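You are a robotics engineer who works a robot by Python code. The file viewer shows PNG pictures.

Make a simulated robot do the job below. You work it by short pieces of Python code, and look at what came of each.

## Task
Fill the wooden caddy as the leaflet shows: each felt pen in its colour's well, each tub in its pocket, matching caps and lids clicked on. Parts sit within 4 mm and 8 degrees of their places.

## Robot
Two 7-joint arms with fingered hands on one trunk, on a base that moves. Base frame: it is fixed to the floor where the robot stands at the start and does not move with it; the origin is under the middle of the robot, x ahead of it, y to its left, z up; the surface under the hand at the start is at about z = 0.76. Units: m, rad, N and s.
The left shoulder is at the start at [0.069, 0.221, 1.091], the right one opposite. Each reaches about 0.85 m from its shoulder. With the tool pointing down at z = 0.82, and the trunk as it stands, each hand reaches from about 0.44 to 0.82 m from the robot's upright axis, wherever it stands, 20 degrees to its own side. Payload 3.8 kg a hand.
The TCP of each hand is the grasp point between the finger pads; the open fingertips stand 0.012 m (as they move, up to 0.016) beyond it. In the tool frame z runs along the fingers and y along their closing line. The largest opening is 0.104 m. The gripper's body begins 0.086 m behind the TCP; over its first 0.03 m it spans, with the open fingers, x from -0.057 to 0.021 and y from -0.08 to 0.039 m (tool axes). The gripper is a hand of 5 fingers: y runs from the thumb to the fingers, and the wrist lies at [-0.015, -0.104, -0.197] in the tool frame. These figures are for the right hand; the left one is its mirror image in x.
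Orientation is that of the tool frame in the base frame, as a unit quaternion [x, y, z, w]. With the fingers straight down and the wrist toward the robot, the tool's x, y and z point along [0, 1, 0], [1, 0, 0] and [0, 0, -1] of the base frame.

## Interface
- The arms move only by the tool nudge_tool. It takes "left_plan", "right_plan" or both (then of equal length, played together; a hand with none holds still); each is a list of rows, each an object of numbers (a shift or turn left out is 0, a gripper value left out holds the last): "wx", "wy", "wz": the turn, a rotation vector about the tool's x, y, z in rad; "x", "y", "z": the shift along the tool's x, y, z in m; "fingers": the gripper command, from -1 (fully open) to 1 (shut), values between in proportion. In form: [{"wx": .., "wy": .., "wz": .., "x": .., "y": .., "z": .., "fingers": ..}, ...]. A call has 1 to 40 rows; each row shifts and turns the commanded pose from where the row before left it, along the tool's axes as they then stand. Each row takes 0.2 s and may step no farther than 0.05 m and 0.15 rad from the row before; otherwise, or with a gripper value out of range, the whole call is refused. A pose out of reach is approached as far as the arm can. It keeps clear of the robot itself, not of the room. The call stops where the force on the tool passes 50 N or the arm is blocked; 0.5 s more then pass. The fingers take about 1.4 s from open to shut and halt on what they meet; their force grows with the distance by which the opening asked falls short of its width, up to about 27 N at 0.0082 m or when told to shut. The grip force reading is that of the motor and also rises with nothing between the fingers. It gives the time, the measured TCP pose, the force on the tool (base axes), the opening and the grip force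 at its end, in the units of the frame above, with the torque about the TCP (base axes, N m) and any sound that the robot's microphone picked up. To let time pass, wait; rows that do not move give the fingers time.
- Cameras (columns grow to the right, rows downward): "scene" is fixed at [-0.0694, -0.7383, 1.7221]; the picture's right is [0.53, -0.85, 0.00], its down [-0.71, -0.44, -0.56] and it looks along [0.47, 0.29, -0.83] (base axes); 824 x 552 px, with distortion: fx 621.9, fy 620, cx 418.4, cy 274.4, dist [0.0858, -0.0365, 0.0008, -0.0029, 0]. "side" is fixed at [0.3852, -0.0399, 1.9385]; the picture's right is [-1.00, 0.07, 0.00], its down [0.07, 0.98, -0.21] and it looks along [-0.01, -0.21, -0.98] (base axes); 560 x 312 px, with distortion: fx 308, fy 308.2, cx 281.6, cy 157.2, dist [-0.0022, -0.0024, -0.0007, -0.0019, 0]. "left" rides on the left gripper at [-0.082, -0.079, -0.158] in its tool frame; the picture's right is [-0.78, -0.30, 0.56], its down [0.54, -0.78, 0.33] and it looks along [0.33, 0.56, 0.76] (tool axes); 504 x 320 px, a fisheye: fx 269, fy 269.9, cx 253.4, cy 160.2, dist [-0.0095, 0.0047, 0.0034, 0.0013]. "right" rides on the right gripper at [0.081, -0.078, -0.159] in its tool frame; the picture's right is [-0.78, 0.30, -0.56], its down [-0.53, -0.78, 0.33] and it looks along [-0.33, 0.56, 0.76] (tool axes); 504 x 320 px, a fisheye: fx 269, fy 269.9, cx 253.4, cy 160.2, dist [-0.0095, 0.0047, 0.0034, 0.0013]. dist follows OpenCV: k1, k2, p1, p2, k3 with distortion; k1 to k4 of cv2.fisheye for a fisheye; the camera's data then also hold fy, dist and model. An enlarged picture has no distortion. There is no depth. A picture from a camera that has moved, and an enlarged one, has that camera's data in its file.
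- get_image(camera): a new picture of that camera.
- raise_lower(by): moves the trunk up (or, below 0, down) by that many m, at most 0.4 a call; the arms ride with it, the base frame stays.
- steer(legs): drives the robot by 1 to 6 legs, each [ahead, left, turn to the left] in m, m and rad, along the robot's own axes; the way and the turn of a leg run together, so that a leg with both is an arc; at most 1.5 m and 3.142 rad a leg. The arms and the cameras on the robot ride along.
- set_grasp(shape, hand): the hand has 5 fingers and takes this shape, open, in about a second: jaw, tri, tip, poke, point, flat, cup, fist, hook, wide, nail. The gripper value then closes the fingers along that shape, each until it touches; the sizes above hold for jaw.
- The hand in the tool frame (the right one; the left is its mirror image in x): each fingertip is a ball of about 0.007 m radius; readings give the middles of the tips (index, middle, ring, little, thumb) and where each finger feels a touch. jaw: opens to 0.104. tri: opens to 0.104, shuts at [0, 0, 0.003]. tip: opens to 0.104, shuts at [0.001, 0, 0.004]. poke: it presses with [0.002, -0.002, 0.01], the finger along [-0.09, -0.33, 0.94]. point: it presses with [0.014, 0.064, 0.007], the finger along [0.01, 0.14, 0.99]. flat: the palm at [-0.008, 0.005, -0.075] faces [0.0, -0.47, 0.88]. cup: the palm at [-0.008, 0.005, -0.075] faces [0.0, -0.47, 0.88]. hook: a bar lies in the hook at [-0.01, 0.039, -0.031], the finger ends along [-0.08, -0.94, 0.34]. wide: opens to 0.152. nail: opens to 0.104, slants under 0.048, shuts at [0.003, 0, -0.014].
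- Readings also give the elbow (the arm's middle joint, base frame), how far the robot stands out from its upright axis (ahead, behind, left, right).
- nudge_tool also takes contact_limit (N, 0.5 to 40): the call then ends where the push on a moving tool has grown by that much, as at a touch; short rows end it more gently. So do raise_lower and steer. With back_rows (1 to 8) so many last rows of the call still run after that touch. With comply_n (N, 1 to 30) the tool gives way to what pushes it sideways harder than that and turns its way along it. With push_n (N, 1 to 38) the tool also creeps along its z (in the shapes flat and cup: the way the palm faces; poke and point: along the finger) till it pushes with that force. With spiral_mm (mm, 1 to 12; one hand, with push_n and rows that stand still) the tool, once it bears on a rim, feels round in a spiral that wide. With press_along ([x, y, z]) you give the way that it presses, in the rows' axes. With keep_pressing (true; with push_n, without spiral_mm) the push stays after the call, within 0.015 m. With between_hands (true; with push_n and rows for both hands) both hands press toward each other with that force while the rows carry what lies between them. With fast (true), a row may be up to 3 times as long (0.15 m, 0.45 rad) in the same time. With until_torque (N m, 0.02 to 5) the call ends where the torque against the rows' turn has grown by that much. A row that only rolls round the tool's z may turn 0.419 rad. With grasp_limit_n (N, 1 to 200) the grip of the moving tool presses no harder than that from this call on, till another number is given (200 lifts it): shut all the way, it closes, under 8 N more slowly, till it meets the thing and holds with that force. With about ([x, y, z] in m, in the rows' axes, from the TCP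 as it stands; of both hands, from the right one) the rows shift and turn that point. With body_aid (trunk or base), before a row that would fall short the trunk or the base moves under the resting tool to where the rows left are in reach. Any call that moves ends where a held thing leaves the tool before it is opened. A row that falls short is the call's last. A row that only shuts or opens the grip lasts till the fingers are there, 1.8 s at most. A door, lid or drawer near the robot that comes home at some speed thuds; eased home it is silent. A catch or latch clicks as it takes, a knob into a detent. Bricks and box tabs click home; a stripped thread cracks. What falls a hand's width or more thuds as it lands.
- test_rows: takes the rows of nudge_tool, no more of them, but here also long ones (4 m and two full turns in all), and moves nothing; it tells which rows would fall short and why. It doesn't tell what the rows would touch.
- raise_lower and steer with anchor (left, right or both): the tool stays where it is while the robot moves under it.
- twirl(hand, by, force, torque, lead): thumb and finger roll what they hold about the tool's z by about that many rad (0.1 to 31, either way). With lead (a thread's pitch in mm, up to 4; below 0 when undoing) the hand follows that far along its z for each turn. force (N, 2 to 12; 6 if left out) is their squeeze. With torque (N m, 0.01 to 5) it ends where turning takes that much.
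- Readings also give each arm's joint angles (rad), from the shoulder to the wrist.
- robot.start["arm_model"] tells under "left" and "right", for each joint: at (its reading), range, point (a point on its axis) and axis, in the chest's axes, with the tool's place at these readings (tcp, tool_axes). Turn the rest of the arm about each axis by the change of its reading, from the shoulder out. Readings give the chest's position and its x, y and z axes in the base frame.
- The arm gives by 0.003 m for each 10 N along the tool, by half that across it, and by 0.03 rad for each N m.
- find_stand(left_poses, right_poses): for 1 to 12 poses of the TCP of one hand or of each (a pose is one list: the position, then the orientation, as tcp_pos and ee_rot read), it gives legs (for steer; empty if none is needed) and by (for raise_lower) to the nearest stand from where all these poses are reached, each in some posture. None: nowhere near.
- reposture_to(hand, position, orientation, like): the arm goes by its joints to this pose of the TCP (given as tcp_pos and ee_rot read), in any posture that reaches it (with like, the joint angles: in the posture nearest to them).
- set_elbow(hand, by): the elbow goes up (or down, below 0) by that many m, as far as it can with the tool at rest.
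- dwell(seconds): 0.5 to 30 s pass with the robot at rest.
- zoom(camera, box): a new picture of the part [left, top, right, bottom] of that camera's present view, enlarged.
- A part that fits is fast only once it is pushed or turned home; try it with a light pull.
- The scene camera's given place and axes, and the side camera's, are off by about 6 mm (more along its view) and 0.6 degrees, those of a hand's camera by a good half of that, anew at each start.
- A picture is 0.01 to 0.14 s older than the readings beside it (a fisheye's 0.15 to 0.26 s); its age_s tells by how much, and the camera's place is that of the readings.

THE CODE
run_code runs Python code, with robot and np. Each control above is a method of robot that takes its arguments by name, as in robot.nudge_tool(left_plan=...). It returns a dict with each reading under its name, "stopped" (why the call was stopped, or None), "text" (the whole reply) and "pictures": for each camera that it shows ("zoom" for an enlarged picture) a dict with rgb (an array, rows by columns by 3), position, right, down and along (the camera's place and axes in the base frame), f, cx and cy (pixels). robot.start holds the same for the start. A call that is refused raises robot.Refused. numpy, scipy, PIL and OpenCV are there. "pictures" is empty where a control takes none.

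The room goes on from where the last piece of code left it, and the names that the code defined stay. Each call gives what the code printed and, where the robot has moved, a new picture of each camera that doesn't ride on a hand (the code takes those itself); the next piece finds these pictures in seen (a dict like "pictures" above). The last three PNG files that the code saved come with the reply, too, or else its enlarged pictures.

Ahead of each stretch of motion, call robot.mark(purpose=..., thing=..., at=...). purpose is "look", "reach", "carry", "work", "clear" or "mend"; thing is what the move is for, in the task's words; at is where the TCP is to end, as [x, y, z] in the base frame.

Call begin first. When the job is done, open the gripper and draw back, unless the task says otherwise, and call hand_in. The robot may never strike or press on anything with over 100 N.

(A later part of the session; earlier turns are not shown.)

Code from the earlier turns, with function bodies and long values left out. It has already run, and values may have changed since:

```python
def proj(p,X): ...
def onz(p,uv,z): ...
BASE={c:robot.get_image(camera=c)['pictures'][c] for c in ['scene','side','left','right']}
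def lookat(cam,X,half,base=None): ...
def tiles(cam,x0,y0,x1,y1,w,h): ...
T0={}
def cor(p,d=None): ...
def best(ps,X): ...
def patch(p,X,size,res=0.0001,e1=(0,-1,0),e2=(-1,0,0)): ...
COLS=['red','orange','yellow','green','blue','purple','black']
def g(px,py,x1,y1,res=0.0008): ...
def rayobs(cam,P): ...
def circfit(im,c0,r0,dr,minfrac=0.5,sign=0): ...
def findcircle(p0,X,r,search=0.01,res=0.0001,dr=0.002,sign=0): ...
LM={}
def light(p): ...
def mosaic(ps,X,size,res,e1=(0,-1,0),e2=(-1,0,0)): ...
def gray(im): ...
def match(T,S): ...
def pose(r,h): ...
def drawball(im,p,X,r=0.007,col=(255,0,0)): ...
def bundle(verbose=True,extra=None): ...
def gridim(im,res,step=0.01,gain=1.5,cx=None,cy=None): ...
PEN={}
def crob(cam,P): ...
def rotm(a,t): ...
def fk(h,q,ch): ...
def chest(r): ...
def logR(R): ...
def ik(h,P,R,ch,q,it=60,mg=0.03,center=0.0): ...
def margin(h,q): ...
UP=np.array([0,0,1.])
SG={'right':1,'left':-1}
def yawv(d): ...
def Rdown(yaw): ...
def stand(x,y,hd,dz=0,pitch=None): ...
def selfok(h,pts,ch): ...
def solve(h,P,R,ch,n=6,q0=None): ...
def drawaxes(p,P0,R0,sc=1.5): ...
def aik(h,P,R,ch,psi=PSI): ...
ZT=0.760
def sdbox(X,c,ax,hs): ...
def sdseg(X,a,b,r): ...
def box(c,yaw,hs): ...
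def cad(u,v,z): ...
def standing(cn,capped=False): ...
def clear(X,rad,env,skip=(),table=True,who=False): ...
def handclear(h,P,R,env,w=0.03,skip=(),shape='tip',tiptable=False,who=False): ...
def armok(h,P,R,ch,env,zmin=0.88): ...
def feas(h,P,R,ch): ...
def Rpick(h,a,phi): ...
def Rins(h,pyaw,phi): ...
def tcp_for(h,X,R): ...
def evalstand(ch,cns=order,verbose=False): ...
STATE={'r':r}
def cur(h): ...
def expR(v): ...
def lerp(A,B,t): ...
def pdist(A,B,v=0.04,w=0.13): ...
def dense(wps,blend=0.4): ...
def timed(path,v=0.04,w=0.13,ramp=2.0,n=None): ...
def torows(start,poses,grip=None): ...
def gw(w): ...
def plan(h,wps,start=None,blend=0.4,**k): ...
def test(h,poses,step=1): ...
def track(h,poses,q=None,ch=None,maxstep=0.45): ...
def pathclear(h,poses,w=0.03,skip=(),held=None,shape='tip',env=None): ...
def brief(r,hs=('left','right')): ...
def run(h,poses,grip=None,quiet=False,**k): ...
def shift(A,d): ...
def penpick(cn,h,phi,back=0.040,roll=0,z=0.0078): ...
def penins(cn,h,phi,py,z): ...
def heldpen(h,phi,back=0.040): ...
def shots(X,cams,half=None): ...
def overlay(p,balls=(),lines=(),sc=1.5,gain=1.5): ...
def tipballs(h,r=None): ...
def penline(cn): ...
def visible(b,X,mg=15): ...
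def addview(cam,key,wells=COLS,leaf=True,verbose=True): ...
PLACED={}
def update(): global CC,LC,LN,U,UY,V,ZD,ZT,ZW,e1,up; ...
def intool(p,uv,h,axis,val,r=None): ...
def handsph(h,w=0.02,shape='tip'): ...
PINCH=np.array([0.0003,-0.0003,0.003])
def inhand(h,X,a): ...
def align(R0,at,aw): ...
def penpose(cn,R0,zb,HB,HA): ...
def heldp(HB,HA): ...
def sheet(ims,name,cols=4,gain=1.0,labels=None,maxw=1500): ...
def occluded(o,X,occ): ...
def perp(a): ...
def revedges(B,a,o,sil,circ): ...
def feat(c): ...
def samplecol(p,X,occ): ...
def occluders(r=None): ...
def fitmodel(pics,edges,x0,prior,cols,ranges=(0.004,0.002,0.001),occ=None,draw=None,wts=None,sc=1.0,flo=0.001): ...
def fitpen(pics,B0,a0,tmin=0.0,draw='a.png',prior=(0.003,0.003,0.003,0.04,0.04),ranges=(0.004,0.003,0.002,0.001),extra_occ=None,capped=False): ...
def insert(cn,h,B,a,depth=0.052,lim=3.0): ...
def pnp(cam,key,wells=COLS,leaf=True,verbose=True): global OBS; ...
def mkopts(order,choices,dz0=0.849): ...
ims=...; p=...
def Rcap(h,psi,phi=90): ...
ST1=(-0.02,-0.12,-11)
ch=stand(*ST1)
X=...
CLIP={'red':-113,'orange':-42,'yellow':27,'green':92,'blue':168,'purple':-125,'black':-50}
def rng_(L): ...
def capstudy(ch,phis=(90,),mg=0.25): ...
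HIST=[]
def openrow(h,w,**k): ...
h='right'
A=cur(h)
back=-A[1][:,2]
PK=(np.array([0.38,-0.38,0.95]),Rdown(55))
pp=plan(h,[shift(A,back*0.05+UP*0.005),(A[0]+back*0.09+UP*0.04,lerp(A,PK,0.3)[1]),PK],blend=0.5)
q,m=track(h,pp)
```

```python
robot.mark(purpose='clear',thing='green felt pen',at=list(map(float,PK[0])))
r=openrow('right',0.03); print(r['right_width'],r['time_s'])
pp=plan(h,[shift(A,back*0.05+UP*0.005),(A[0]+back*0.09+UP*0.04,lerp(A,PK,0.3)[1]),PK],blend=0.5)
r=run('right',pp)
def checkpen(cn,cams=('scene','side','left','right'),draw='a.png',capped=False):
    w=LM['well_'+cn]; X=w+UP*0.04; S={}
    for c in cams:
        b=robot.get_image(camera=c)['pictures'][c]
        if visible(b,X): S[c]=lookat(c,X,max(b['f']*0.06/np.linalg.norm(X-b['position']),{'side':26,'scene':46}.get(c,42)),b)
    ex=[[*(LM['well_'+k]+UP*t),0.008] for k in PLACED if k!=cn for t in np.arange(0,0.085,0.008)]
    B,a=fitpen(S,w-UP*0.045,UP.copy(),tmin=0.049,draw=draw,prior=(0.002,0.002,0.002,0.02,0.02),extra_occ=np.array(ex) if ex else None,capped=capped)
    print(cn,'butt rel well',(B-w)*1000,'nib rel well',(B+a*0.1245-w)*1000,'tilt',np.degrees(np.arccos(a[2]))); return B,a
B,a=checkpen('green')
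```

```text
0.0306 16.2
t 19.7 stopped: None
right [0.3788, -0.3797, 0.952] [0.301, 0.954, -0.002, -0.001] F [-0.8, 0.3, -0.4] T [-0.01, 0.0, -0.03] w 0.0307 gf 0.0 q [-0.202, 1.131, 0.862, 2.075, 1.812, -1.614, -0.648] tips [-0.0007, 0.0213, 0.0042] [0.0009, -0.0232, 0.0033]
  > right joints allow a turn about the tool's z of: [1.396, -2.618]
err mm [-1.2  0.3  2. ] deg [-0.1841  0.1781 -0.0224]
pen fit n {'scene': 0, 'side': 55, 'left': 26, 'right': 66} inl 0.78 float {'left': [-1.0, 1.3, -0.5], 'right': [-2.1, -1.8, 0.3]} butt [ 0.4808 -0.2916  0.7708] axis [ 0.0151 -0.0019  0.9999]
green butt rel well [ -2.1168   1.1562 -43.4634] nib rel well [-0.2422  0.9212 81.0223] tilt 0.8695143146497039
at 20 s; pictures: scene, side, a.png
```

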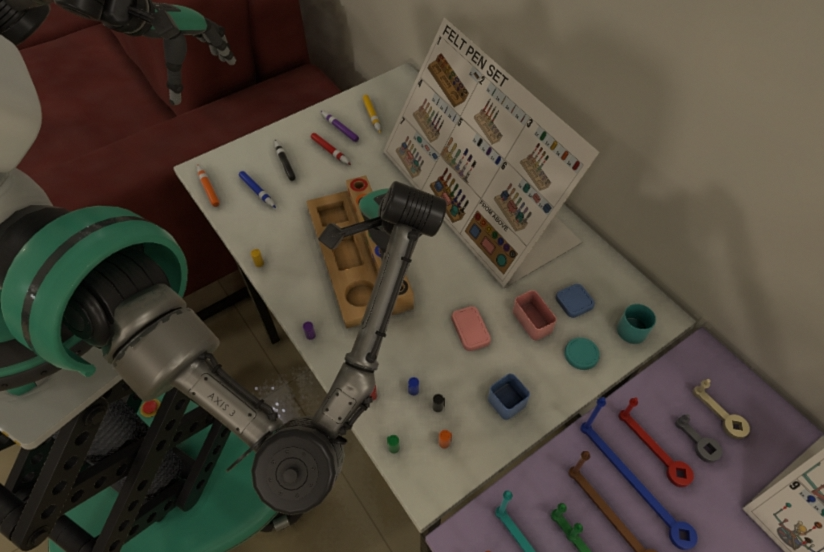

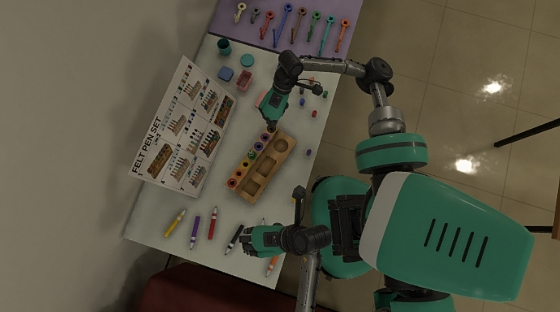

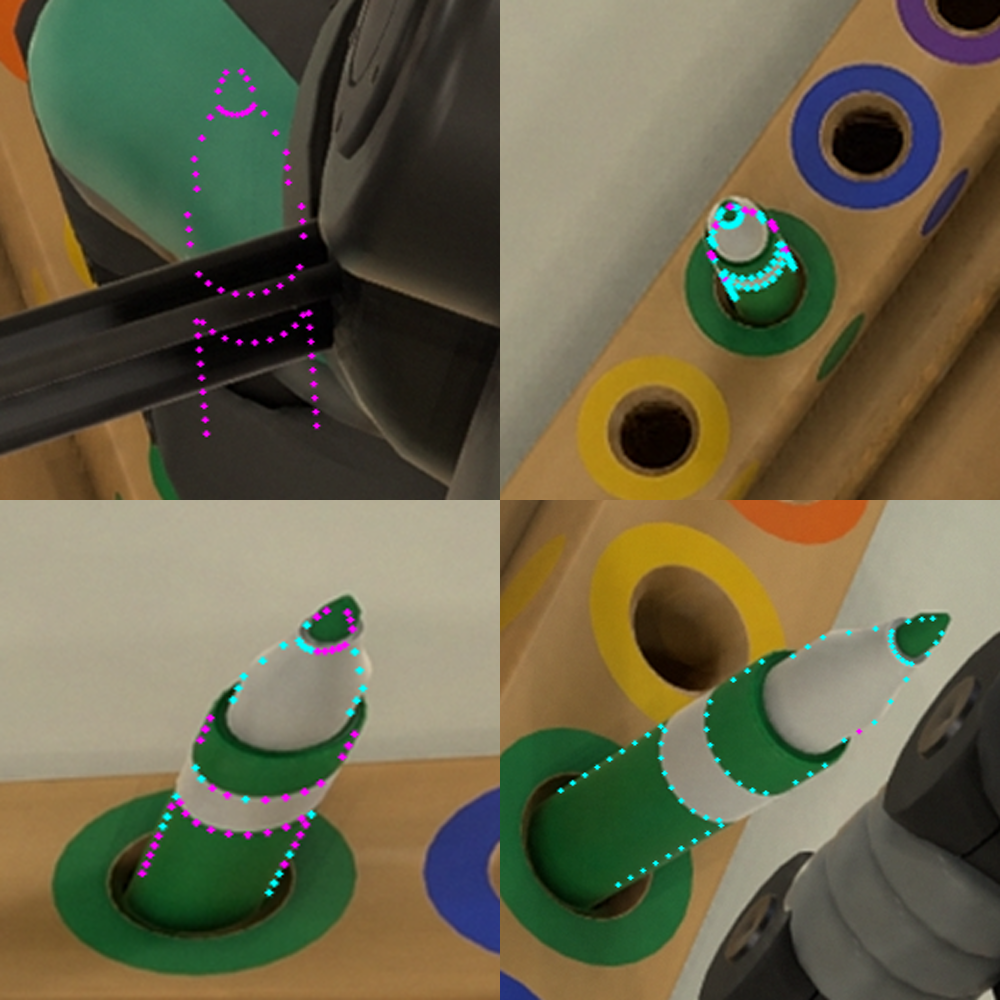

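```python
Gy=penpick('yellow','left',30,z=0.0105)
robot.mark(purpose='reach',thing='yellow felt pen',at=list(map(float,Gy[0])))
r=robot.steer(legs=[[-0.008,-0.12,float(np.radians(-11.5))]]); STATE['r']=r; brief(r); print(r['robot x, y, heading'],r['chest position'],r['chest axes'])
r=robot.set_grasp(shape='tip',hand='left'); STATE['r']=r; print(r['left_fingertips'])
pnp('right','t'); pnp('left','t');
```

```text
t 21.5 stopped: None
left [0.3969, -0.2222, 1.0792] [0.777, 0.63, 0.001, -0.001] F [-0.7, -0.4, -0.2] T [0.01, -0.02, 0.02] w 0.1037 gf 0.1 q [1.881, 0.34, -1.082, 1.995, 1.182, -2.014, 1.436] tips [-0.006, 0.0579, 0.003] [-0.0002, -0.0594, 0.0028]
right [0.2721, -0.567, 0.9512] [0.4, 0.916, -0.001, 0.0] F [-0.6, 0.5, -0.6] T [0.03, 0.0, 0.01] w 0.0307 gf 0.1 q [-0.202, 1.131, 0.862, 2.075, 1.812, -1.613, -0.648] tips [-0.0007, 0.0213, 0.0042] [0.0009, -0.0232, 0.0033]
[-0.0179, -0.1135, -0.208] [0.0086, -0.1237, 1.0978] [[0.9573, -0.2007, -0.2081], [0.2055, 0.9787, 0.0014], [0.2033, -0.0441, 0.9781]]
[[-0.0003, 0.0565, 0.0027], [0.009, -0.0036, -0.0455], [0.0252, -0.0057, -0.051], [0.0371, -0.0084, -0.058], [-0.0002, -0.0594, 0.0028]]
right 22 true-read at TCP mm [ 0.5395  0.3739 -0.9885] rot deg [-0.0592  0.1068 -0.0109] rms 0.2379423846591066
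left 24 true-read at TCP mm [-0.906  -0.1645  1.0396] rot deg [-0.0366 -0.0116 -0.1297] rms 0.15811811861381636
at 22 s; pictures: scene, side, 319_zoom.png, 320_zoom.png, 321_zoom.png
```

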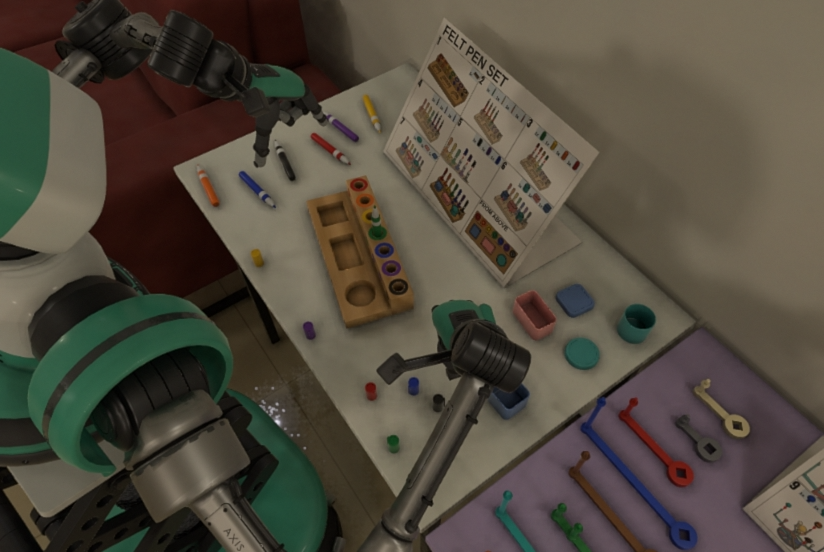

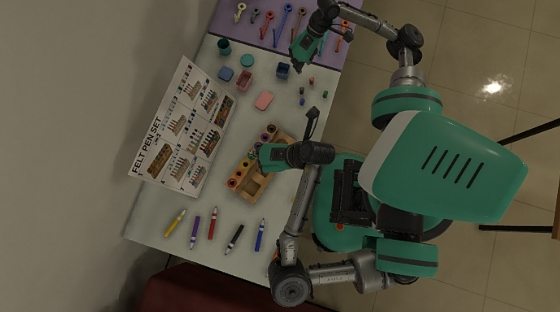

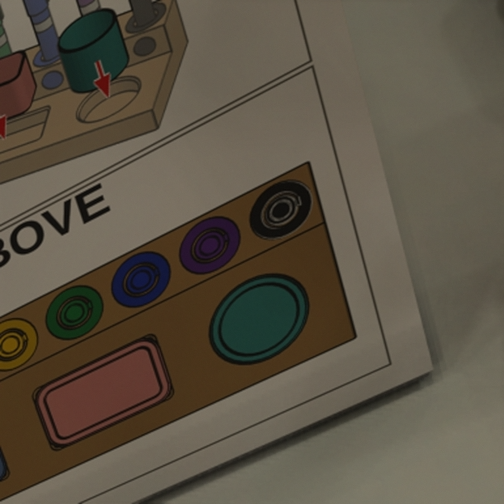

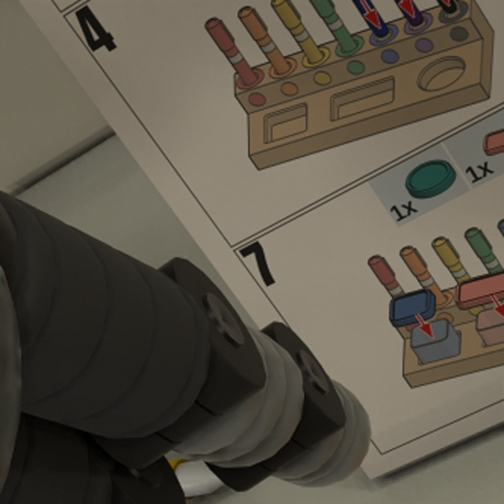

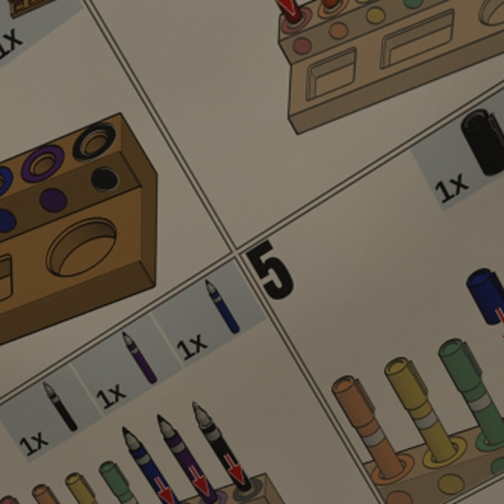

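```python
def refit_lying(cn,draw=None):
    a0=PEN[cn]['a']; B0=PEN[cn]['nib']-a0*0.1207; X=B0+a0*0.062
    S={c:lookat(c,X,{'side':26,'scene':46}[c],BASE[c]) for c in ('scene','side')}
    B,a=fitpen(S,B0,a0,draw=draw,prior=(0.002,0.002,0.0005,0.03,0.03),ranges=(0.002,0.0015,0.001))
    a[2]=0;a/=np.linalg.norm(a); n=B+a*0.1207; print(cn,'nib shift',(n-PEN[cn]['nib'])*1000,'yaw',np.degrees(np.arctan2(a[1],a[0])),np.degrees(np.arctan2(a0[1],a0[0])))
    PEN[cn]['a']=a; PEN[cn]['off']=n[:2]-LM['nib_'+cn][:2]; update()
for cn in ['yellow','orange','red','blue','purple','black']: refit_lying(cn,'a.png' if cn=='yellow' else None)
h='left'
def penplan(cn,h,phi,py,mid=None,hover=0.02,show=True,lift=0.10,pre=None,start=None):
    G=penpick(cn,h,phi,z=0.0115); s=start or cur(h)
    p1=plan(h,(pre or [])+[shift(G,UP*0.10),shift(G,UP*hover)],start=s)
    f=np.radians(phi); HA=np.array([SG[h]*np.cos(f),0,-np.sin(f)]); HB=G[1].T@(PEN[cn]['nib']-PEN[cn]['a']*0.1207-G[0])
    I=penpose(cn,Rins(h,py,phi),0.008,HB,HA)
    p2=plan(h,[shift(G,UP*lift)]+(mid or [])+[shift(I,UP*0.045),I],start=G,blend=0.35)
    allp=p1+[G]+p2+[shift(I,-UP*0.025),shift(I,-UP*0.053)]
    if show:
        print(len(p1),len(p2),test(h,allp)); q,m=track(h,allp); print(np.round(m,2) if q is not None else ('no continuous path at',m,len(allp)))
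        print('reach',min(pathclear(h,p1+[G],0.03,skip=('pen_'+cn,)))); pc=pathclear(h,allp[len(p1)+2:],0.016,skip=('pen_'+cn,)); print('hand',min(pc)); print('carry',pathclear(h,p2[1:],0.016,skip=('pen_'+cn,),held=heldp(HB,HA)))
    return G,I,p1,p2
G,I,p1,p2=penplan('yellow','left',30,-100)
```

```text
pen fit n {'scene': 99, 'side': 104} inl 0.90 float {} butt [ 0.8253 -0.0228  0.765 ] axis [-0.6458 -0.7633  0.0166]
yellow nib shift [ 0.4096 -1.2934 -1.6791] yaw -130.23032180711755 -130.24328609029254
pen fit n {'scene': 91, 'side': 39} inl 0.92 float {} butt [0.4003 0.043  0.7662] axis [ 0.5046  0.8634 -0.0019]
orange nib shift [-0.071   0.4486 -0.5217] yaw 59.698087553628206 59.8778248667048
pen fit n {'scene': 96, 'side': 101} inl 0.92 float {} butt [0.6612 0.0021 0.7652] axis [-0.2261 -0.9739  0.017 ]
red nib shift [-0.0062 -0.7107 -1.5603] yaw -103.07112568346187 -102.65362007948356
pen fit n {'scene': 101, 'side': 102} inl 0.88 float {} butt [0.4919 0.0574 0.7655] axis [-0.2819 -0.9593  0.0135]
blue nib shift [-0.165  -0.5522 -1.2472] yaw -106.37814023415413 -106.22608778221628
pen fit n {'scene': 79, 'side': 104} inl 0.92 float {} butt [ 0.7013 -0.0863  0.7666] axis [ 0.248   0.9687 -0.0129]
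purple nib shift [ 0.7724  0.0777 -0.1159] yaw 75.64096839063086 75.91660136994098
pen fit n {'scene': 96, 'side': 104} inl 0.92 float {} butt [ 0.5364 -0.041   0.7667] axis [ 0.563   0.8265 -0.0064]
black nib shift [0.1649 0.0728 0.006 ] yaw 55.73798511839187 55.82580181490532
16 18 every row is in reach
[0.09 0.15 0.24 0.33 0.41 0.5  0.58 0.66 0.75 0.83 0.92 0.84 0.69 0.61 0.57 0.56 0.51 0.54 0.59 0.64 0.74 0.82 0.91 0.91 0.88 0.86 0.84 0.86 0.79
 0.71 0.64 0.57 0.5  0.52 0.53 0.56 0.6 ]
reach (19, 'table')
hand (11, 'bar')
carry [(29, 'leaf'), (37, 'leaf'), (45, 'leaf'), (48, 'leaf'), (51, 'leaf'), (60, 'leaf'), (70, 'held:leaf'), (71, 'held:leaf'), (78, 'held:pen_red'), (61, 'held:bar'), (41, 'held:bar'), (37, 'held:bar'), (41, 'held:bar'), (46, 'held:bar'), (29, 'held:pen_green'), (17, 'held:bar'), (8, 'held:bar')]
at 22 s; pictures: scene, side, a.png
```

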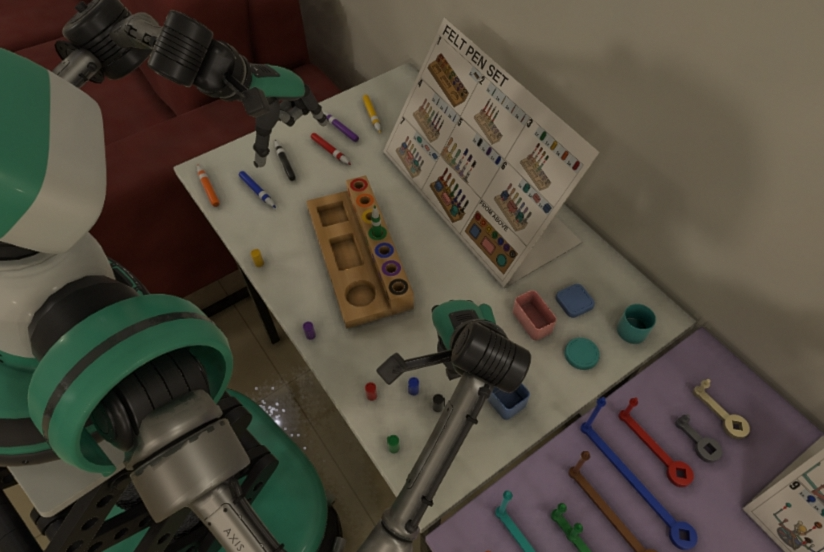

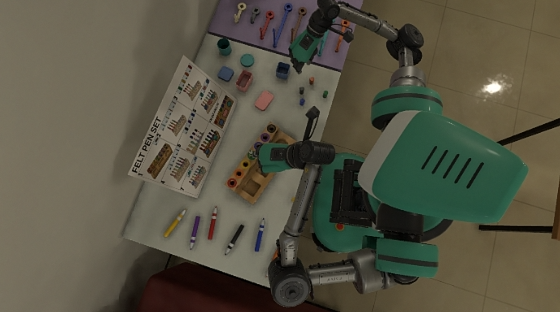

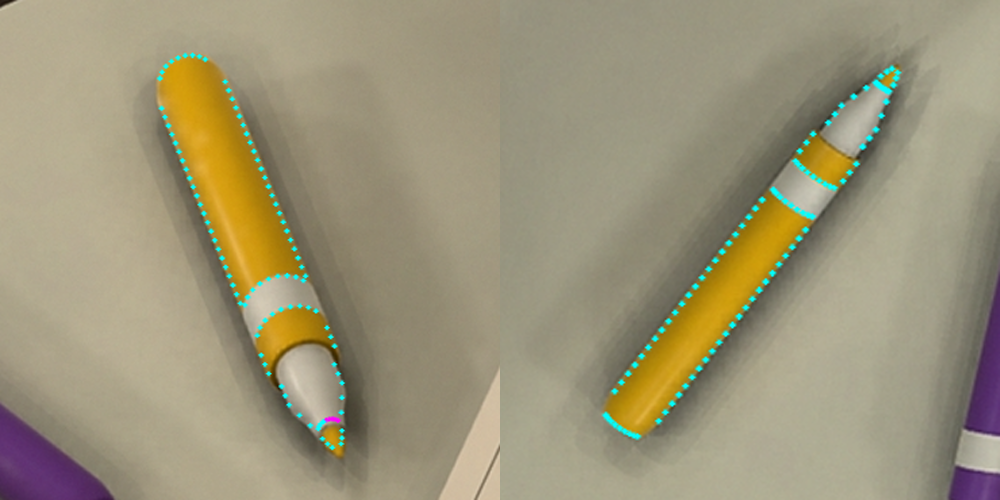

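```python
def grabpen(cn,h,G,p1):
    robot.mark(purpose='reach',thing=cn+' felt pen',at=list(map(float,G[0])))
    if p1:
        r=run(h,p1,grip=gw(0.030))
        if r['stopped']: return r
    r=run(h,[shift(G,UP*0.008),shift(G,-UP*0.005)],contact_limit=2.0)
    P,R_=cur(h); ey=float((G[0]-P)@R_[:,1]); print('side error mm',ey*1000,'pinch z',(P+R_@PINCH)[2]); 
    return r
def closepen(cn,h,G,force=14):
    P,R_=cur(h); ey=float((G[0]-P)@R_[:,1]); d=R_.T@(UP*0.0003)+np.array([0,np.clip(ey*0.6,-0.002,0.002),0])
    r=robot.nudge_tool(**{h+'_plan':[dict(x=d[0],y=d[1],z=d[2],fingers=gw(0.021)),dict(fingers=1.0)]},grasp_limit_n=force); STATE['r']=r; brief(r,(h,))
    return inhand(h,PEN[cn]['nib']-PEN[cn]['a']*0.1207+UP*0.001,PEN[cn]['a'])
def look(h,cams,lines=(),name='a.png',X=None,half=None):
    X=cur(h)[0] if X is None else X
    S=shots(X,cams,half or {'scene':35,'side':20,'left':50,'right':50}); ims=[overlay(S[c],tipballs(h),lines,sc=500/S[c]['rgb'].shape[0]) for c in S]
    ims=[i[:,(i.shape[1]-500)//2:][:,:500] for i in ims]; sheet(ims,name,3); return S
r=grabpen('yellow','left',G,p1)
S=look('left',['scene','side','left'],[penline('yellow')])
```

```text
t 26.1 stopped: None
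left [0.7739, -0.0858, 0.7917] [0.876, 0.406, 0.235, -0.111] F [0.5, 0.1, -0.2] T [0.02, -0.01, 0.0] w 0.0304 gf 0.1 q [1.588, 0.387, -1.599, 0.911, 0.855, -0.792, 0.176] tips [0.0007, 0.0211, 0.0044] [-0.0007, -0.0231, 0.0037]
  > left joints allow a turn about the tool's z of: [0.524, -1.222]
err mm [ 1.2838 -0.2382 -1.7725] deg [0.2351 0.0753 0.0191]
t 27.8 stopped: stopped in row 2 (left hand): the force on the tool changed by as much as was asked; the commanded pose now lies on the row's line, as far along as the tool got
left [0.7701, -0.0853, 0.7737] [0.877, 0.407, 0.234, -0.107] F [-0.3, 0.6, 1.4] T [0.01, -0.01, 0.01] w 0.0306 gf 0.0 q [1.553, 0.38, -1.599, 0.894, 0.822, -0.756, 0.204] tips [0.0007, 0.0211, 0.0044] [-0.0007, -0.0231, 0.0037]
  > left joints allow a turn about the tool's z of: [0.524, -1.222]
  > stopped in row 2 (left hand): the force on the tool changed by as much as was asked; the commanded pose now lies on the row's line, as far along as the tool got
err mm [-2.5162  0.2618  5.2275] deg [-0.2524  0.0038 -0.0222]
side error mm 2.0889248732295087 pinch z 0.7712451149520022
at 28 s; pictures: scene, side, a.png
```

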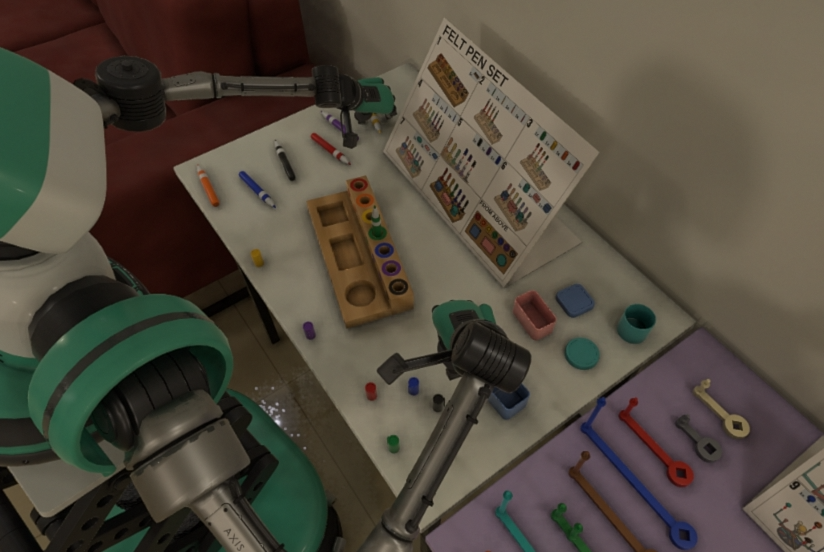

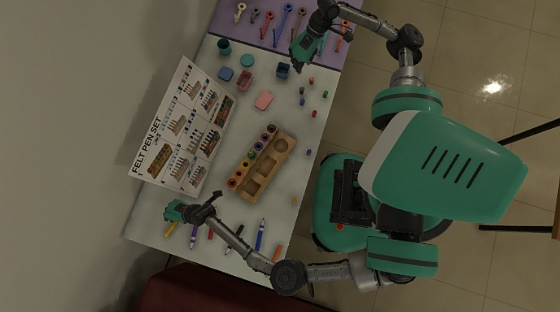

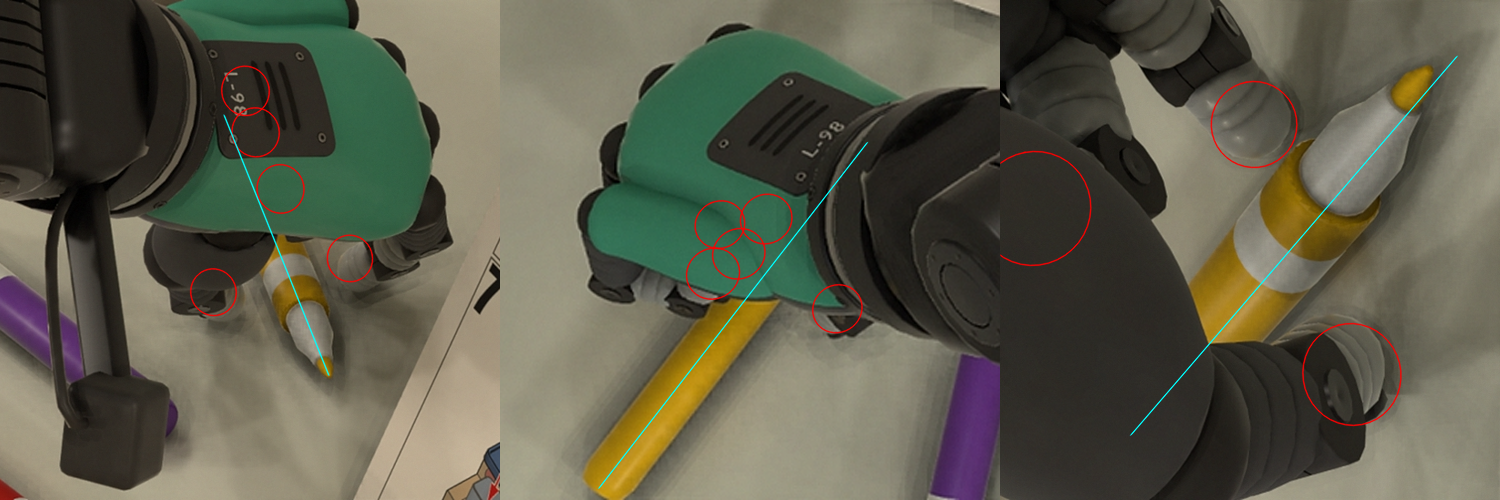

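```python
def cmdpose(h,n=10):
    P,R_=cur(h); tips=np.array(STATE['r'][h+'_fingertips']); acc=[]
    for k in range(n):
        dw=np.ones(3)*(k/n)*0.001; d=R_.T@dw
        t=robot.test_rows(**{h+'_plan':[dict(x=float(d[0]),y=float(d[1]),z=float(d[2]))]}); key=[k_ for k_ in t if 'fingertips' in k_][0]
        acc.append((np.array(t[key])-dw-tips@R_.T).mean(0))
    return np.mean(acc,0)
for h in ('left','right'): print(h,(cmdpose(h)-cur(h)[0])*1000)
print(pnp('left','t'))
```

```text
left [ 0.5873 -0.6818 -1.0105]
right [0.1438 0.6025 0.3123]
too few 1
None
at 28 s; pictures: scene, side, 367_zoom.png
```

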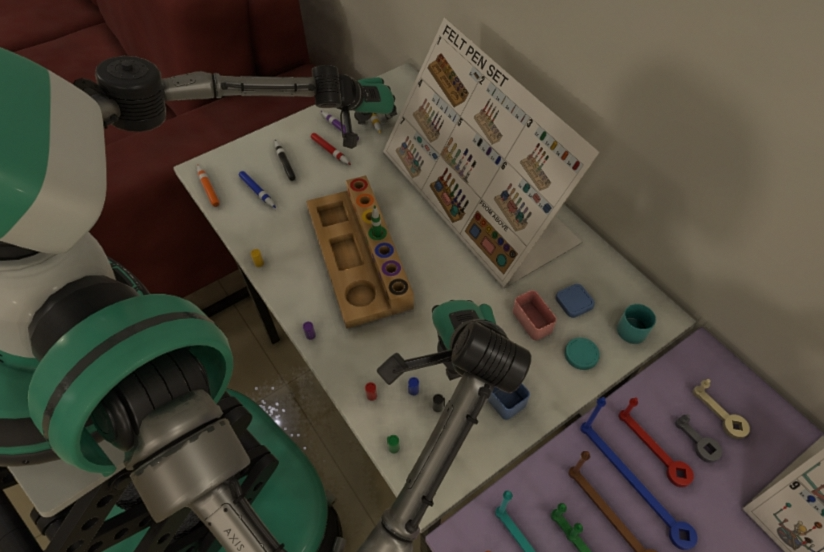

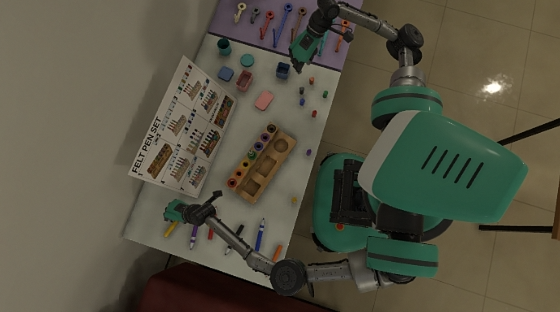

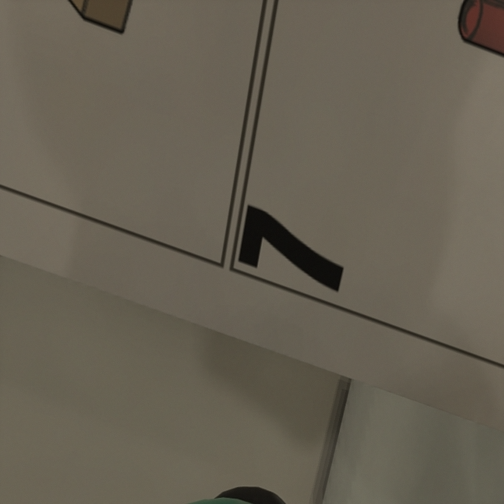

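```python
def run(h,poses,grip=None,quiet=False,fromcmd=True,**k):
    st=(cmdpose(h,6),cur(h)[1]) if fromcmd else cur(h)
    if np.linalg.norm(st[0]-cur(h)[0])>0.004: print('cmd far from measured',(st[0]-cur(h)[0])*1000)
    rows=torows(st,poses,grip)
    for i in range(0,len(rows),40):
        r=robot.nudge_tool(**{h+'_plan':rows[i:i+40]},**k); STATE['r']=r; HIST.append((h,poses[-1],r))
        if r['stopped']: break
    if not quiet:
        brief(r,(h,)); P,R_=cur(h); print('err mm',(P-poses[-1][0])*1000,'deg',np.degrees(logR(R_@poses[-1][1].T)))
    return r
def carrypen(cn,h,phi,py,HB,HA,mid=None,lift=0.10):
    G=cur(h); I=penpose(cn,Rins(h,py,phi),0.008,HB,HA)
    p2=plan(h,[shift(G,UP*lift)]+(mid or [])+[shift(I,UP*0.045),I],blend=0.35)
    t=test(h,p2+[shift(I,-UP*0.053)]); c=min(pathclear(h,p2[2:-2],0.016,skip=('pen_'+cn,),held=heldp(HB,HA))); print(t,c)
    assert t.startswith('every row') and c[0]>8
    robot.mark(purpose='carry',thing=cn+' felt pen',at=list(map(float,I[0]-UP*0.053)))
    return run(h,p2)
def measurepen(cn,h,HB,HA,cams=('scene','side','left','right')):
    P0,R0=cur(h); X=P0+R0@(HB+HA*0.06); S={}
    for c in cams:
        b=robot.get_image(camera=c)['pictures'][c]
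        if visible(b,X): S[c]=lookat(c,X,min(110,max(b['f']*0.075/np.linalg.norm(X-b['position']),{'side':26,'scene':46}.get(c,42))),b)
    ex=[[*(LM['well_'+k]+UP*t),0.008] for k in PLACED if k!=cn for t in np.arange(0,0.085,0.008)]
    B,a=fitpen(S,P0+R0@HB,R0@HA,extra_occ=np.array(ex))
    print('butt-well',(B-LM['well_'+cn])*1000,'tilt',np.degrees(np.arccos(a[2])),'vs predicted',(B-P0-R0@HB)*1000); return B,a,S
HB,HA=closepen('yellow','left',G)
assert 0.013<STATE['r']['left_width']<0.02
r=carrypen('yellow','left',30,-100,HB,HA)
B,a,S=measurepen('yellow','left',HB,HA)
```

```text
t 29.7 stopped: None
left [0.7722, -0.0871, 0.7733] [0.876, 0.408, 0.235, -0.106] F [0.1, -0.1, 0.3] T [0.02, 0.0, 0.0] w 0.0099 gf 14.1 q [1.553, 0.372, -1.597, 0.88, 0.827, -0.754, 0.195] tips [-0.0009, 0.0106, 0.0042] [-0.0004, -0.0139, 0.0034]
  > left_touch: [[-0.0007, 0.0067, 0.0038], -, -, -, [-0.0003, -0.0092, 0.0034]]
  > left joints allow a turn about the tool's z of: [0.524, -1.222]
Traceback (most recent call last):
  File "code50", line 27, in <module>
    assert 0.013<STATE['r']['left_width']<0.02
           ^^^^^^^^^^^^^^^^^^^^^^^^^^^^^^^^^^^
AssertionError
at 30 s; pictures: scene, side
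```

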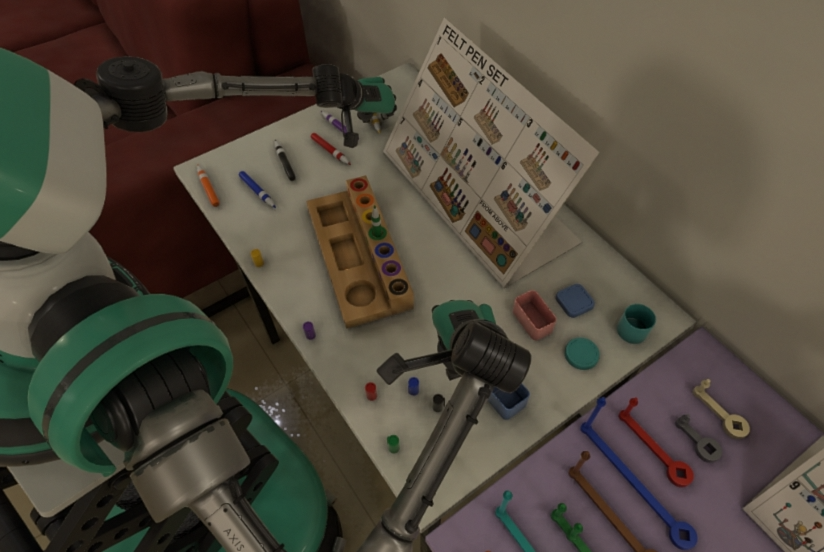

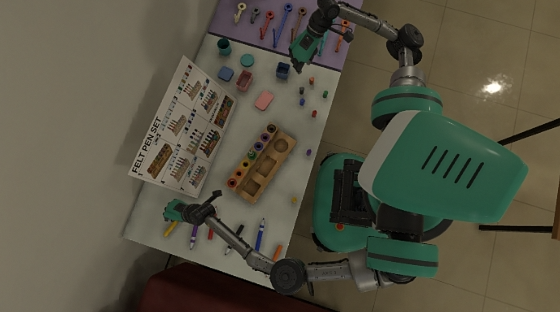

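```python
S=look('left',['scene','side','left'],[penline('yellow')]); print(robot.get_image(camera='left')['text'])
```

```text
taken
at 30 s; pictures: a.png
```

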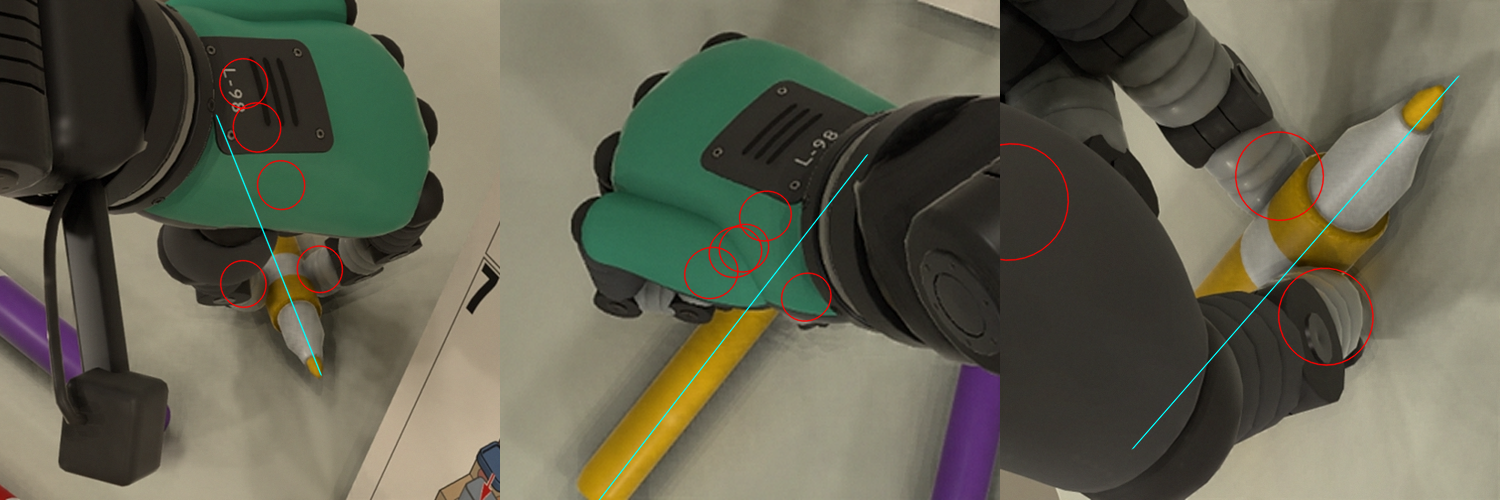

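```python
r=carrypen('yellow','left',30,-100,HB,HA)
B,a,S=measurepen('yellow','left',HB,HA)
```

```text
every row is in reach (29, 'held:pen_green')
t 33.7 stopped: None
left [0.51, -0.2543, 0.9058] [0.664, 0.556, -0.384, 0.32] F [-0.1, -0.6, 0.4] T [-0.01, 0.0, -0.05] w 0.0084 gf 14.4 q [1.136, 0.831, -1.136, 1.988, 0.785, -0.555, 1.648] tips [-0.0012, 0.011, 0.0034] [-0.0001, -0.0125, 0.002]
  > left_touch: [[-0.0009, 0.0071, 0.0053], -, -, -, [-0.0005, -0.0081, 0.0036]]
  > left joints allow a turn about the tool's z of: [6.283, -2.793]
err mm [-1.3089  0.3834  0.1923] deg [ 0.1455  0.0062 -0.1857]
pen fit n {'scene': 80, 'side': 54, 'left': 14} inl 0.80 float {'left': [-1.5, 1.4, -1.4]} butt [ 0.5082 -0.2595  0.8195] axis [ 0.0162 -0.0013  0.9999]
butt-well [-1.1584  0.5428  5.292 ] tilt 0.9322046911953143 vs predicted [ 0.1764 -0.0587 -2.9151]
at 34 s; pictures: scene, side, a.png
```

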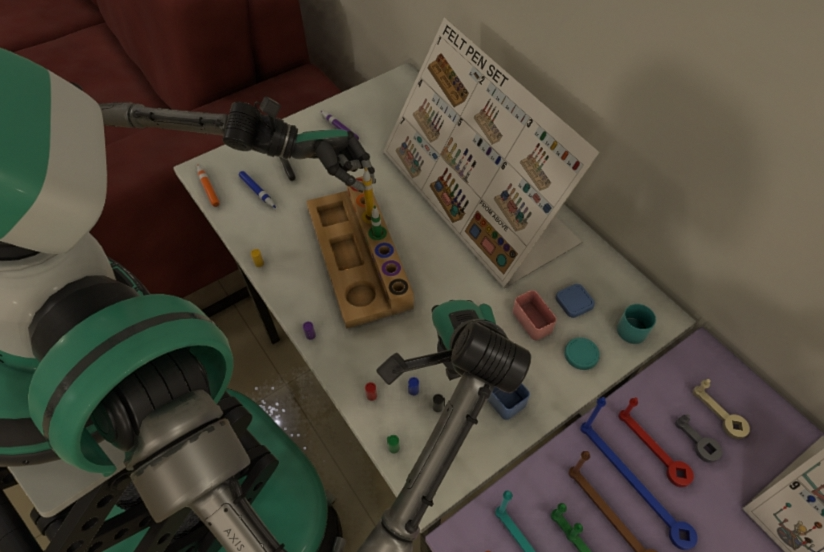

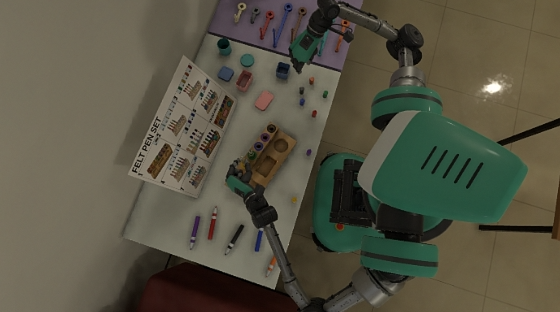

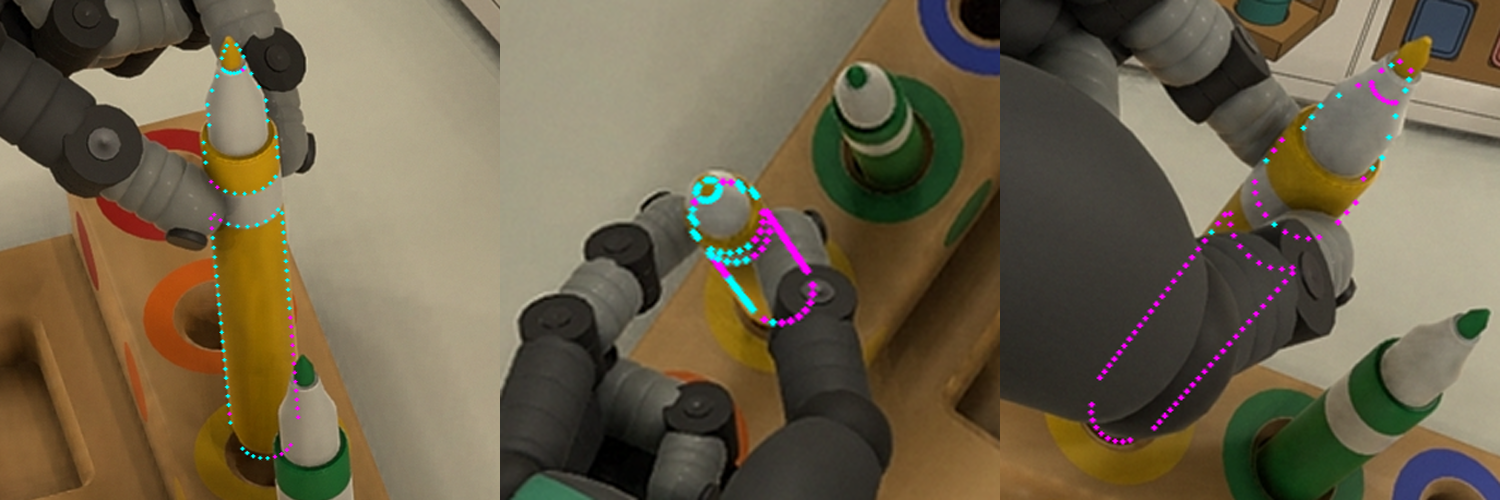

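```python
addview('left','l1',wells=['blue','purple','black']); addview('right','r3',wells=['blue','purple','black','red'])
TOUCH=lambda L,ix:[(L[ix['well_green']][2]-0.055-0.7610)/0.0004]
_z=LM['cap_red'].copy()
s=bundle(extra=TOUCH); LM['cap_green']=LM['cap_green']+LM['cap_red']-_z; print(update(),ZT)
B,a,S=measurepen('yellow','left',HB,HA)
```

```text
left blue [ 0.8 -0.9]; purple [ 1.2 -0.5]; black [ 1.4 -0.1]; leaf4 [1.4 1.3]; leaf5 [0.4 1.5]; leaf6 [0.1 1.7]; leaf7 [0.5 1.6]; leaf8 [2.1 0.9]; leaf9 [2.3 0.8]; leaf10 [1.3 0.7]; leaf11 [1.2 1. ]; leaf12 [0.2 0.7]; leaf13 [-0.1  1. ]; leaf16 [1.4 0.2]; leaf17 [0.9 0.1]; leaf18 [0.3 0.3]; leaf19 [0.3 0.1]; leaf20 [-0.4  0. ]; leaf21 [2.6 0.6]; leaf22 [0.9 1.7]; leaf23 [1.8 1. ]
right blue [1.2 1.4]; purple [1. 1.]; black [0.8 0.7]; leaf1 [-1.4 -2.4]; leaf3 [-1.3 -2. ]; leaf4 [-1.1 -2.2]; leaf5 [-0.3 -1.8]; leaf6 [-0.  -1.9]; leaf7 [-0.4 -2. ]; leaf8 [-1.7 -1.9]; leaf10 [-1.  -1.9]; leaf11 [-0.9 -2. ]; leaf13 [-0.2 -1.7]; leaf14 [-1.5 -1.6]; leaf15 [-1.5 -1.8]; leaf16 [-1.  -1.6]; leaf17 [-0.7 -1.5]; leaf19 [-0.5 -1.4]; leaf22 [-0.6 -2.1]; leaf23 [-1.1 -2.1]
rms 0.22529008798338482
scene [-1.7706  2.1053 -6.1518  5.2182 -6.2362 -2.4758] [1.2118 1.0829 1.1539 0.93   1.0763 1.1296]
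side [-1.7508 -1.0183 -1.9721  0.9165 -1.7724  4.5767] [1.5811 1.3781 1.1895 1.189  1.3176 1.1882]
left [-5.3266  1.2618 -4.4625  3.1367  2.6748 -6.7205] [0.6216 0.6292 0.6517 1.3686 1.3409 1.3092]
right [-1.3066 -1.7696 -5.1357 -1.3906 -2.5746  5.0301] [0.4483 0.5284 0.5262 1.0825 1.0484 1.2532]
l1 [ 0.0474 -0.1314 -0.7331  0.0288  0.0161 -0.6595]
left0 [0.017  0.1208 0.649  0.254  0.4431 0.2131]
r1 [ 0.9438 -0.6198 -0.321   1.9942  0.6962 -0.6656]
r2 [-0.9369 -0.0897 -1.4807 -0.2828  0.645  -0.5584]
r3 [-0.0046  0.0389  0.6185 -0.9712 -1.1845  0.2398]
right0 [ 0.0961  0.5972  0.6766 -0.4827 -0.1534  1.3985]
cap_black [ 0.2705 -0.5543  0.7941] [0.5303 0.5254 0.5469]
cap_blue [ 0.274  -0.5054  0.794 ] [0.5246 0.5123 0.546 ]
cap_orange [ 0.2257 -0.5938  0.7941] [0.5579 0.5725 0.55  ]
cap_purple [ 0.2659 -0.2965  0.794 ] [0.5742 0.5555 0.5385]
cap_red [ 0.2295 -0.4516  0.794 ] [0.5597 0.5647 0.5797]
cap_yellow [ 0.3372 -0.1196  0.7941] [0.6663 0.623  0.5305]
nib_black [0.6026 0.0579 0.7683] [0.9185 0.8177 0.7526]
nib_blue [ 0.4567 -0.0589  0.7681] [0.7612 0.6895 0.7324]
nib_green [ 0.5746 -0.3598  0.7681] [0.6754 0.5547 0.757 ]
nib_orange [0.4596 0.1456 0.7683] [0.9944 0.9611 0.797 ]
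nib_purple [0.729  0.0299 0.768 ] [0.9842 0.8018 0.7455]
nib_red [ 0.6327 -0.1156  0.768 ] [0.8236 0.6465 0.7629]
nib_yellow [ 0.7463 -0.115   0.7678] [0.8953 0.6638 0.7291]
well_black [ 0.403  -0.3919  0.8155] [0.4719 0.4004 0.3704]
well_blue [ 0.4557 -0.3265  0.8154] [0.4894 0.3996 0.3612]
well_green [ 0.482  -0.2937  0.8155] [0.51   0.4051 0.3484]
well_orange [ 0.5346 -0.2283  0.8154] [0.5576 0.4317 0.3753]
well_purple [ 0.4294 -0.3592  0.8155] [0.4794 0.3974 0.3653]
well_red [ 0.561  -0.1956  0.8154] [0.585  0.4502 0.3756]
well_yellow [ 0.5084 -0.2609  0.8154] [0.5323 0.4154 0.3738]
(array([-0.79  ,  0.3535,  0.5009]), np.float64(7.576730988135378e-05)) 0.7604488711853529
pen fit n {'scene': 83, 'side': 59, 'left': 35} inl 0.79 float {'left': [0.3, 1.3, 1.1]} butt [ 0.5073 -0.2604  0.8216] axis [ 0.0135 -0.0037  0.9999]
butt-well [-1.0294  0.5369  6.1292] tilt 0.8031393849707978 vs predicted [-0.6731 -1.0213 -0.8291]
at 34 s; pictures: a.png
```

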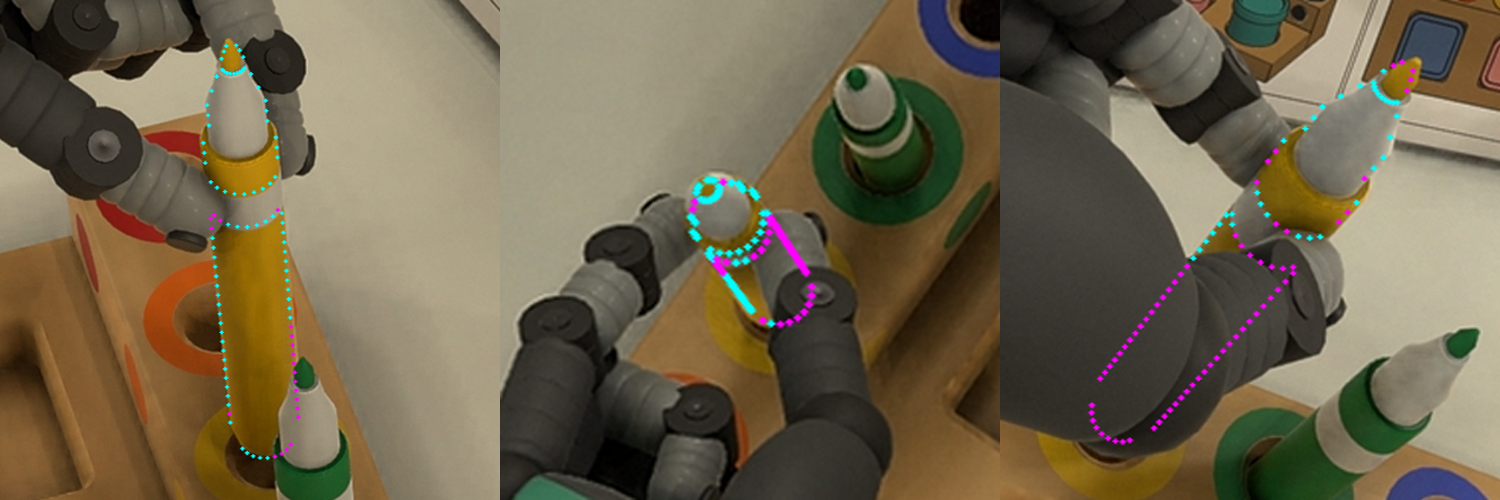

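```python
HB,HA=insert('yellow','left',B,a)
PLACED['yellow']=False; update()
S=look('left',['scene','side','left'],X=LM['well_yellow']+UP*0.03)
A=cur('left'); back=-A[1][:,2]
for phi in (157,):
  for py in (-60,-70):
    print(phi,py); G,I,p1,p2=penplan('orange','left',phi,py,pre=[shift(A,back*0.06+UP*0.01)])
```

```text
t 36.8 stopped: stopped in row 7 (left hand): the force on the tool changed by as much as was asked; the commanded pose now lies on the row's line, as far along as the tool got
left [0.5104, -0.2542, 0.8543] [0.666, 0.553, -0.381, 0.324] F [0.1, 0.0, 1.1] T [-0.03, 0.0, -0.02] w 0.008 gf 13.5 q [1.035, 0.806, -1.161, 1.922, 0.668, -0.454, 1.651] tips [-0.0012, 0.011, 0.0034] [-0.0012, -0.0133, 0.003]
  > left_touch: [[-0.0009, 0.007, 0.0045], -, -, -, [-0.0007, -0.008, 0.0033]]
  > left joints allow a turn about the tool's z of: [6.283, -2.443]
  > stopped in row 7 (left hand): the force on the tool changed by as much as was asked; the commanded pose now lies on the row's line, as far along as the tool got
err mm [0.5085 0.3221 6.6209] deg [ 0.0426  0.0926 -0.0696]
butt now rel. well [  0.3646   0.3867 -45.3778]
157 -60
14 24 every row is in reach
[0.57 0.53 0.48 0.43 0.39 0.36 0.34 0.33 0.33 0.33 0.34 0.37 0.4  0.41 0.44 0.43 0.39 0.35 0.32 0.3  0.28 0.27 0.27 0.27 0.28 0.3  0.32 0.34 0.37
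 0.41 0.45 0.5  0.55 0.61 0.67 0.73 0.72 0.74 0.71 0.65 0.58]
reach (7, 'pen_yellow')
hand (14, 'pen_yellow')
carry [(39, 'held:table'), (78, 'held:table'), (98, 'held:table'), (100, 'held:table'), (99, 'held:table'), (98, 'held:table'), (97, 'held:pen_blue'), (92, 'held:pen_blue'), (88, 'held:pen_blue'), (84, 'held:pen_blue'), (82, 'held:pen_blue'), (83, 'held:pen_blue'), (80, 'held:deck'), (74, 'held:deck'), (71, 'held:deck'), (71, 'held:deck'), (68, 'held:bar'), (56, 'held:bar'), (49, 'held:bar'), (37, 'held:pen_yellow'), (26, 'held:pen_yellow'), (17, 'held:bar'), (8, 'held:bar')]
157 -70
14 25 every row is in reach
[0.57 0.53 0.48 0.43 0.39 0.36 0.34 0.33 0.33 0.33 0.34 0.37 0.4  0.41 0.44 0.43 0.39 0.35 0.33 0.31 0.3  0.3  0.3  0.31 0.33 0.35 0.37 0.4  0.44
 0.48 0.52 0.57 0.63 0.69 0.69 0.65 0.61 0.56 0.57 0.57 0.51 0.44]
reach (7, 'pen_yellow')
hand (16, 'pen_yellow')
carry [(39, 'held:table'), (77, 'held:table'), (98, 'held:table'), (101, 'held:table'), (100, 'held:table'), (100, 'held:table'), (99, 'held:table'), (96, 'held:pen_blue'), (91, 'held:pen_blue'), (87, 'held:pen_blue'), (84, 'held:pen_blue'), (83, 'held:pen_blue'), (85, 'held:pen_blue'), (80, 'held:deck'), (74, 'held:deck'), (71, 'held:deck'), (72, 'held:deck'), (67, 'held:bar'), (56, 'held:bar'), (49, 'held:bar'), (37, 'held:pen_yellow'), (26, 'held:pen_yellow'), (17, 'held:bar'), (8, 'held:bar')]
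at 37 s; pictures: scene, side, a.png
```

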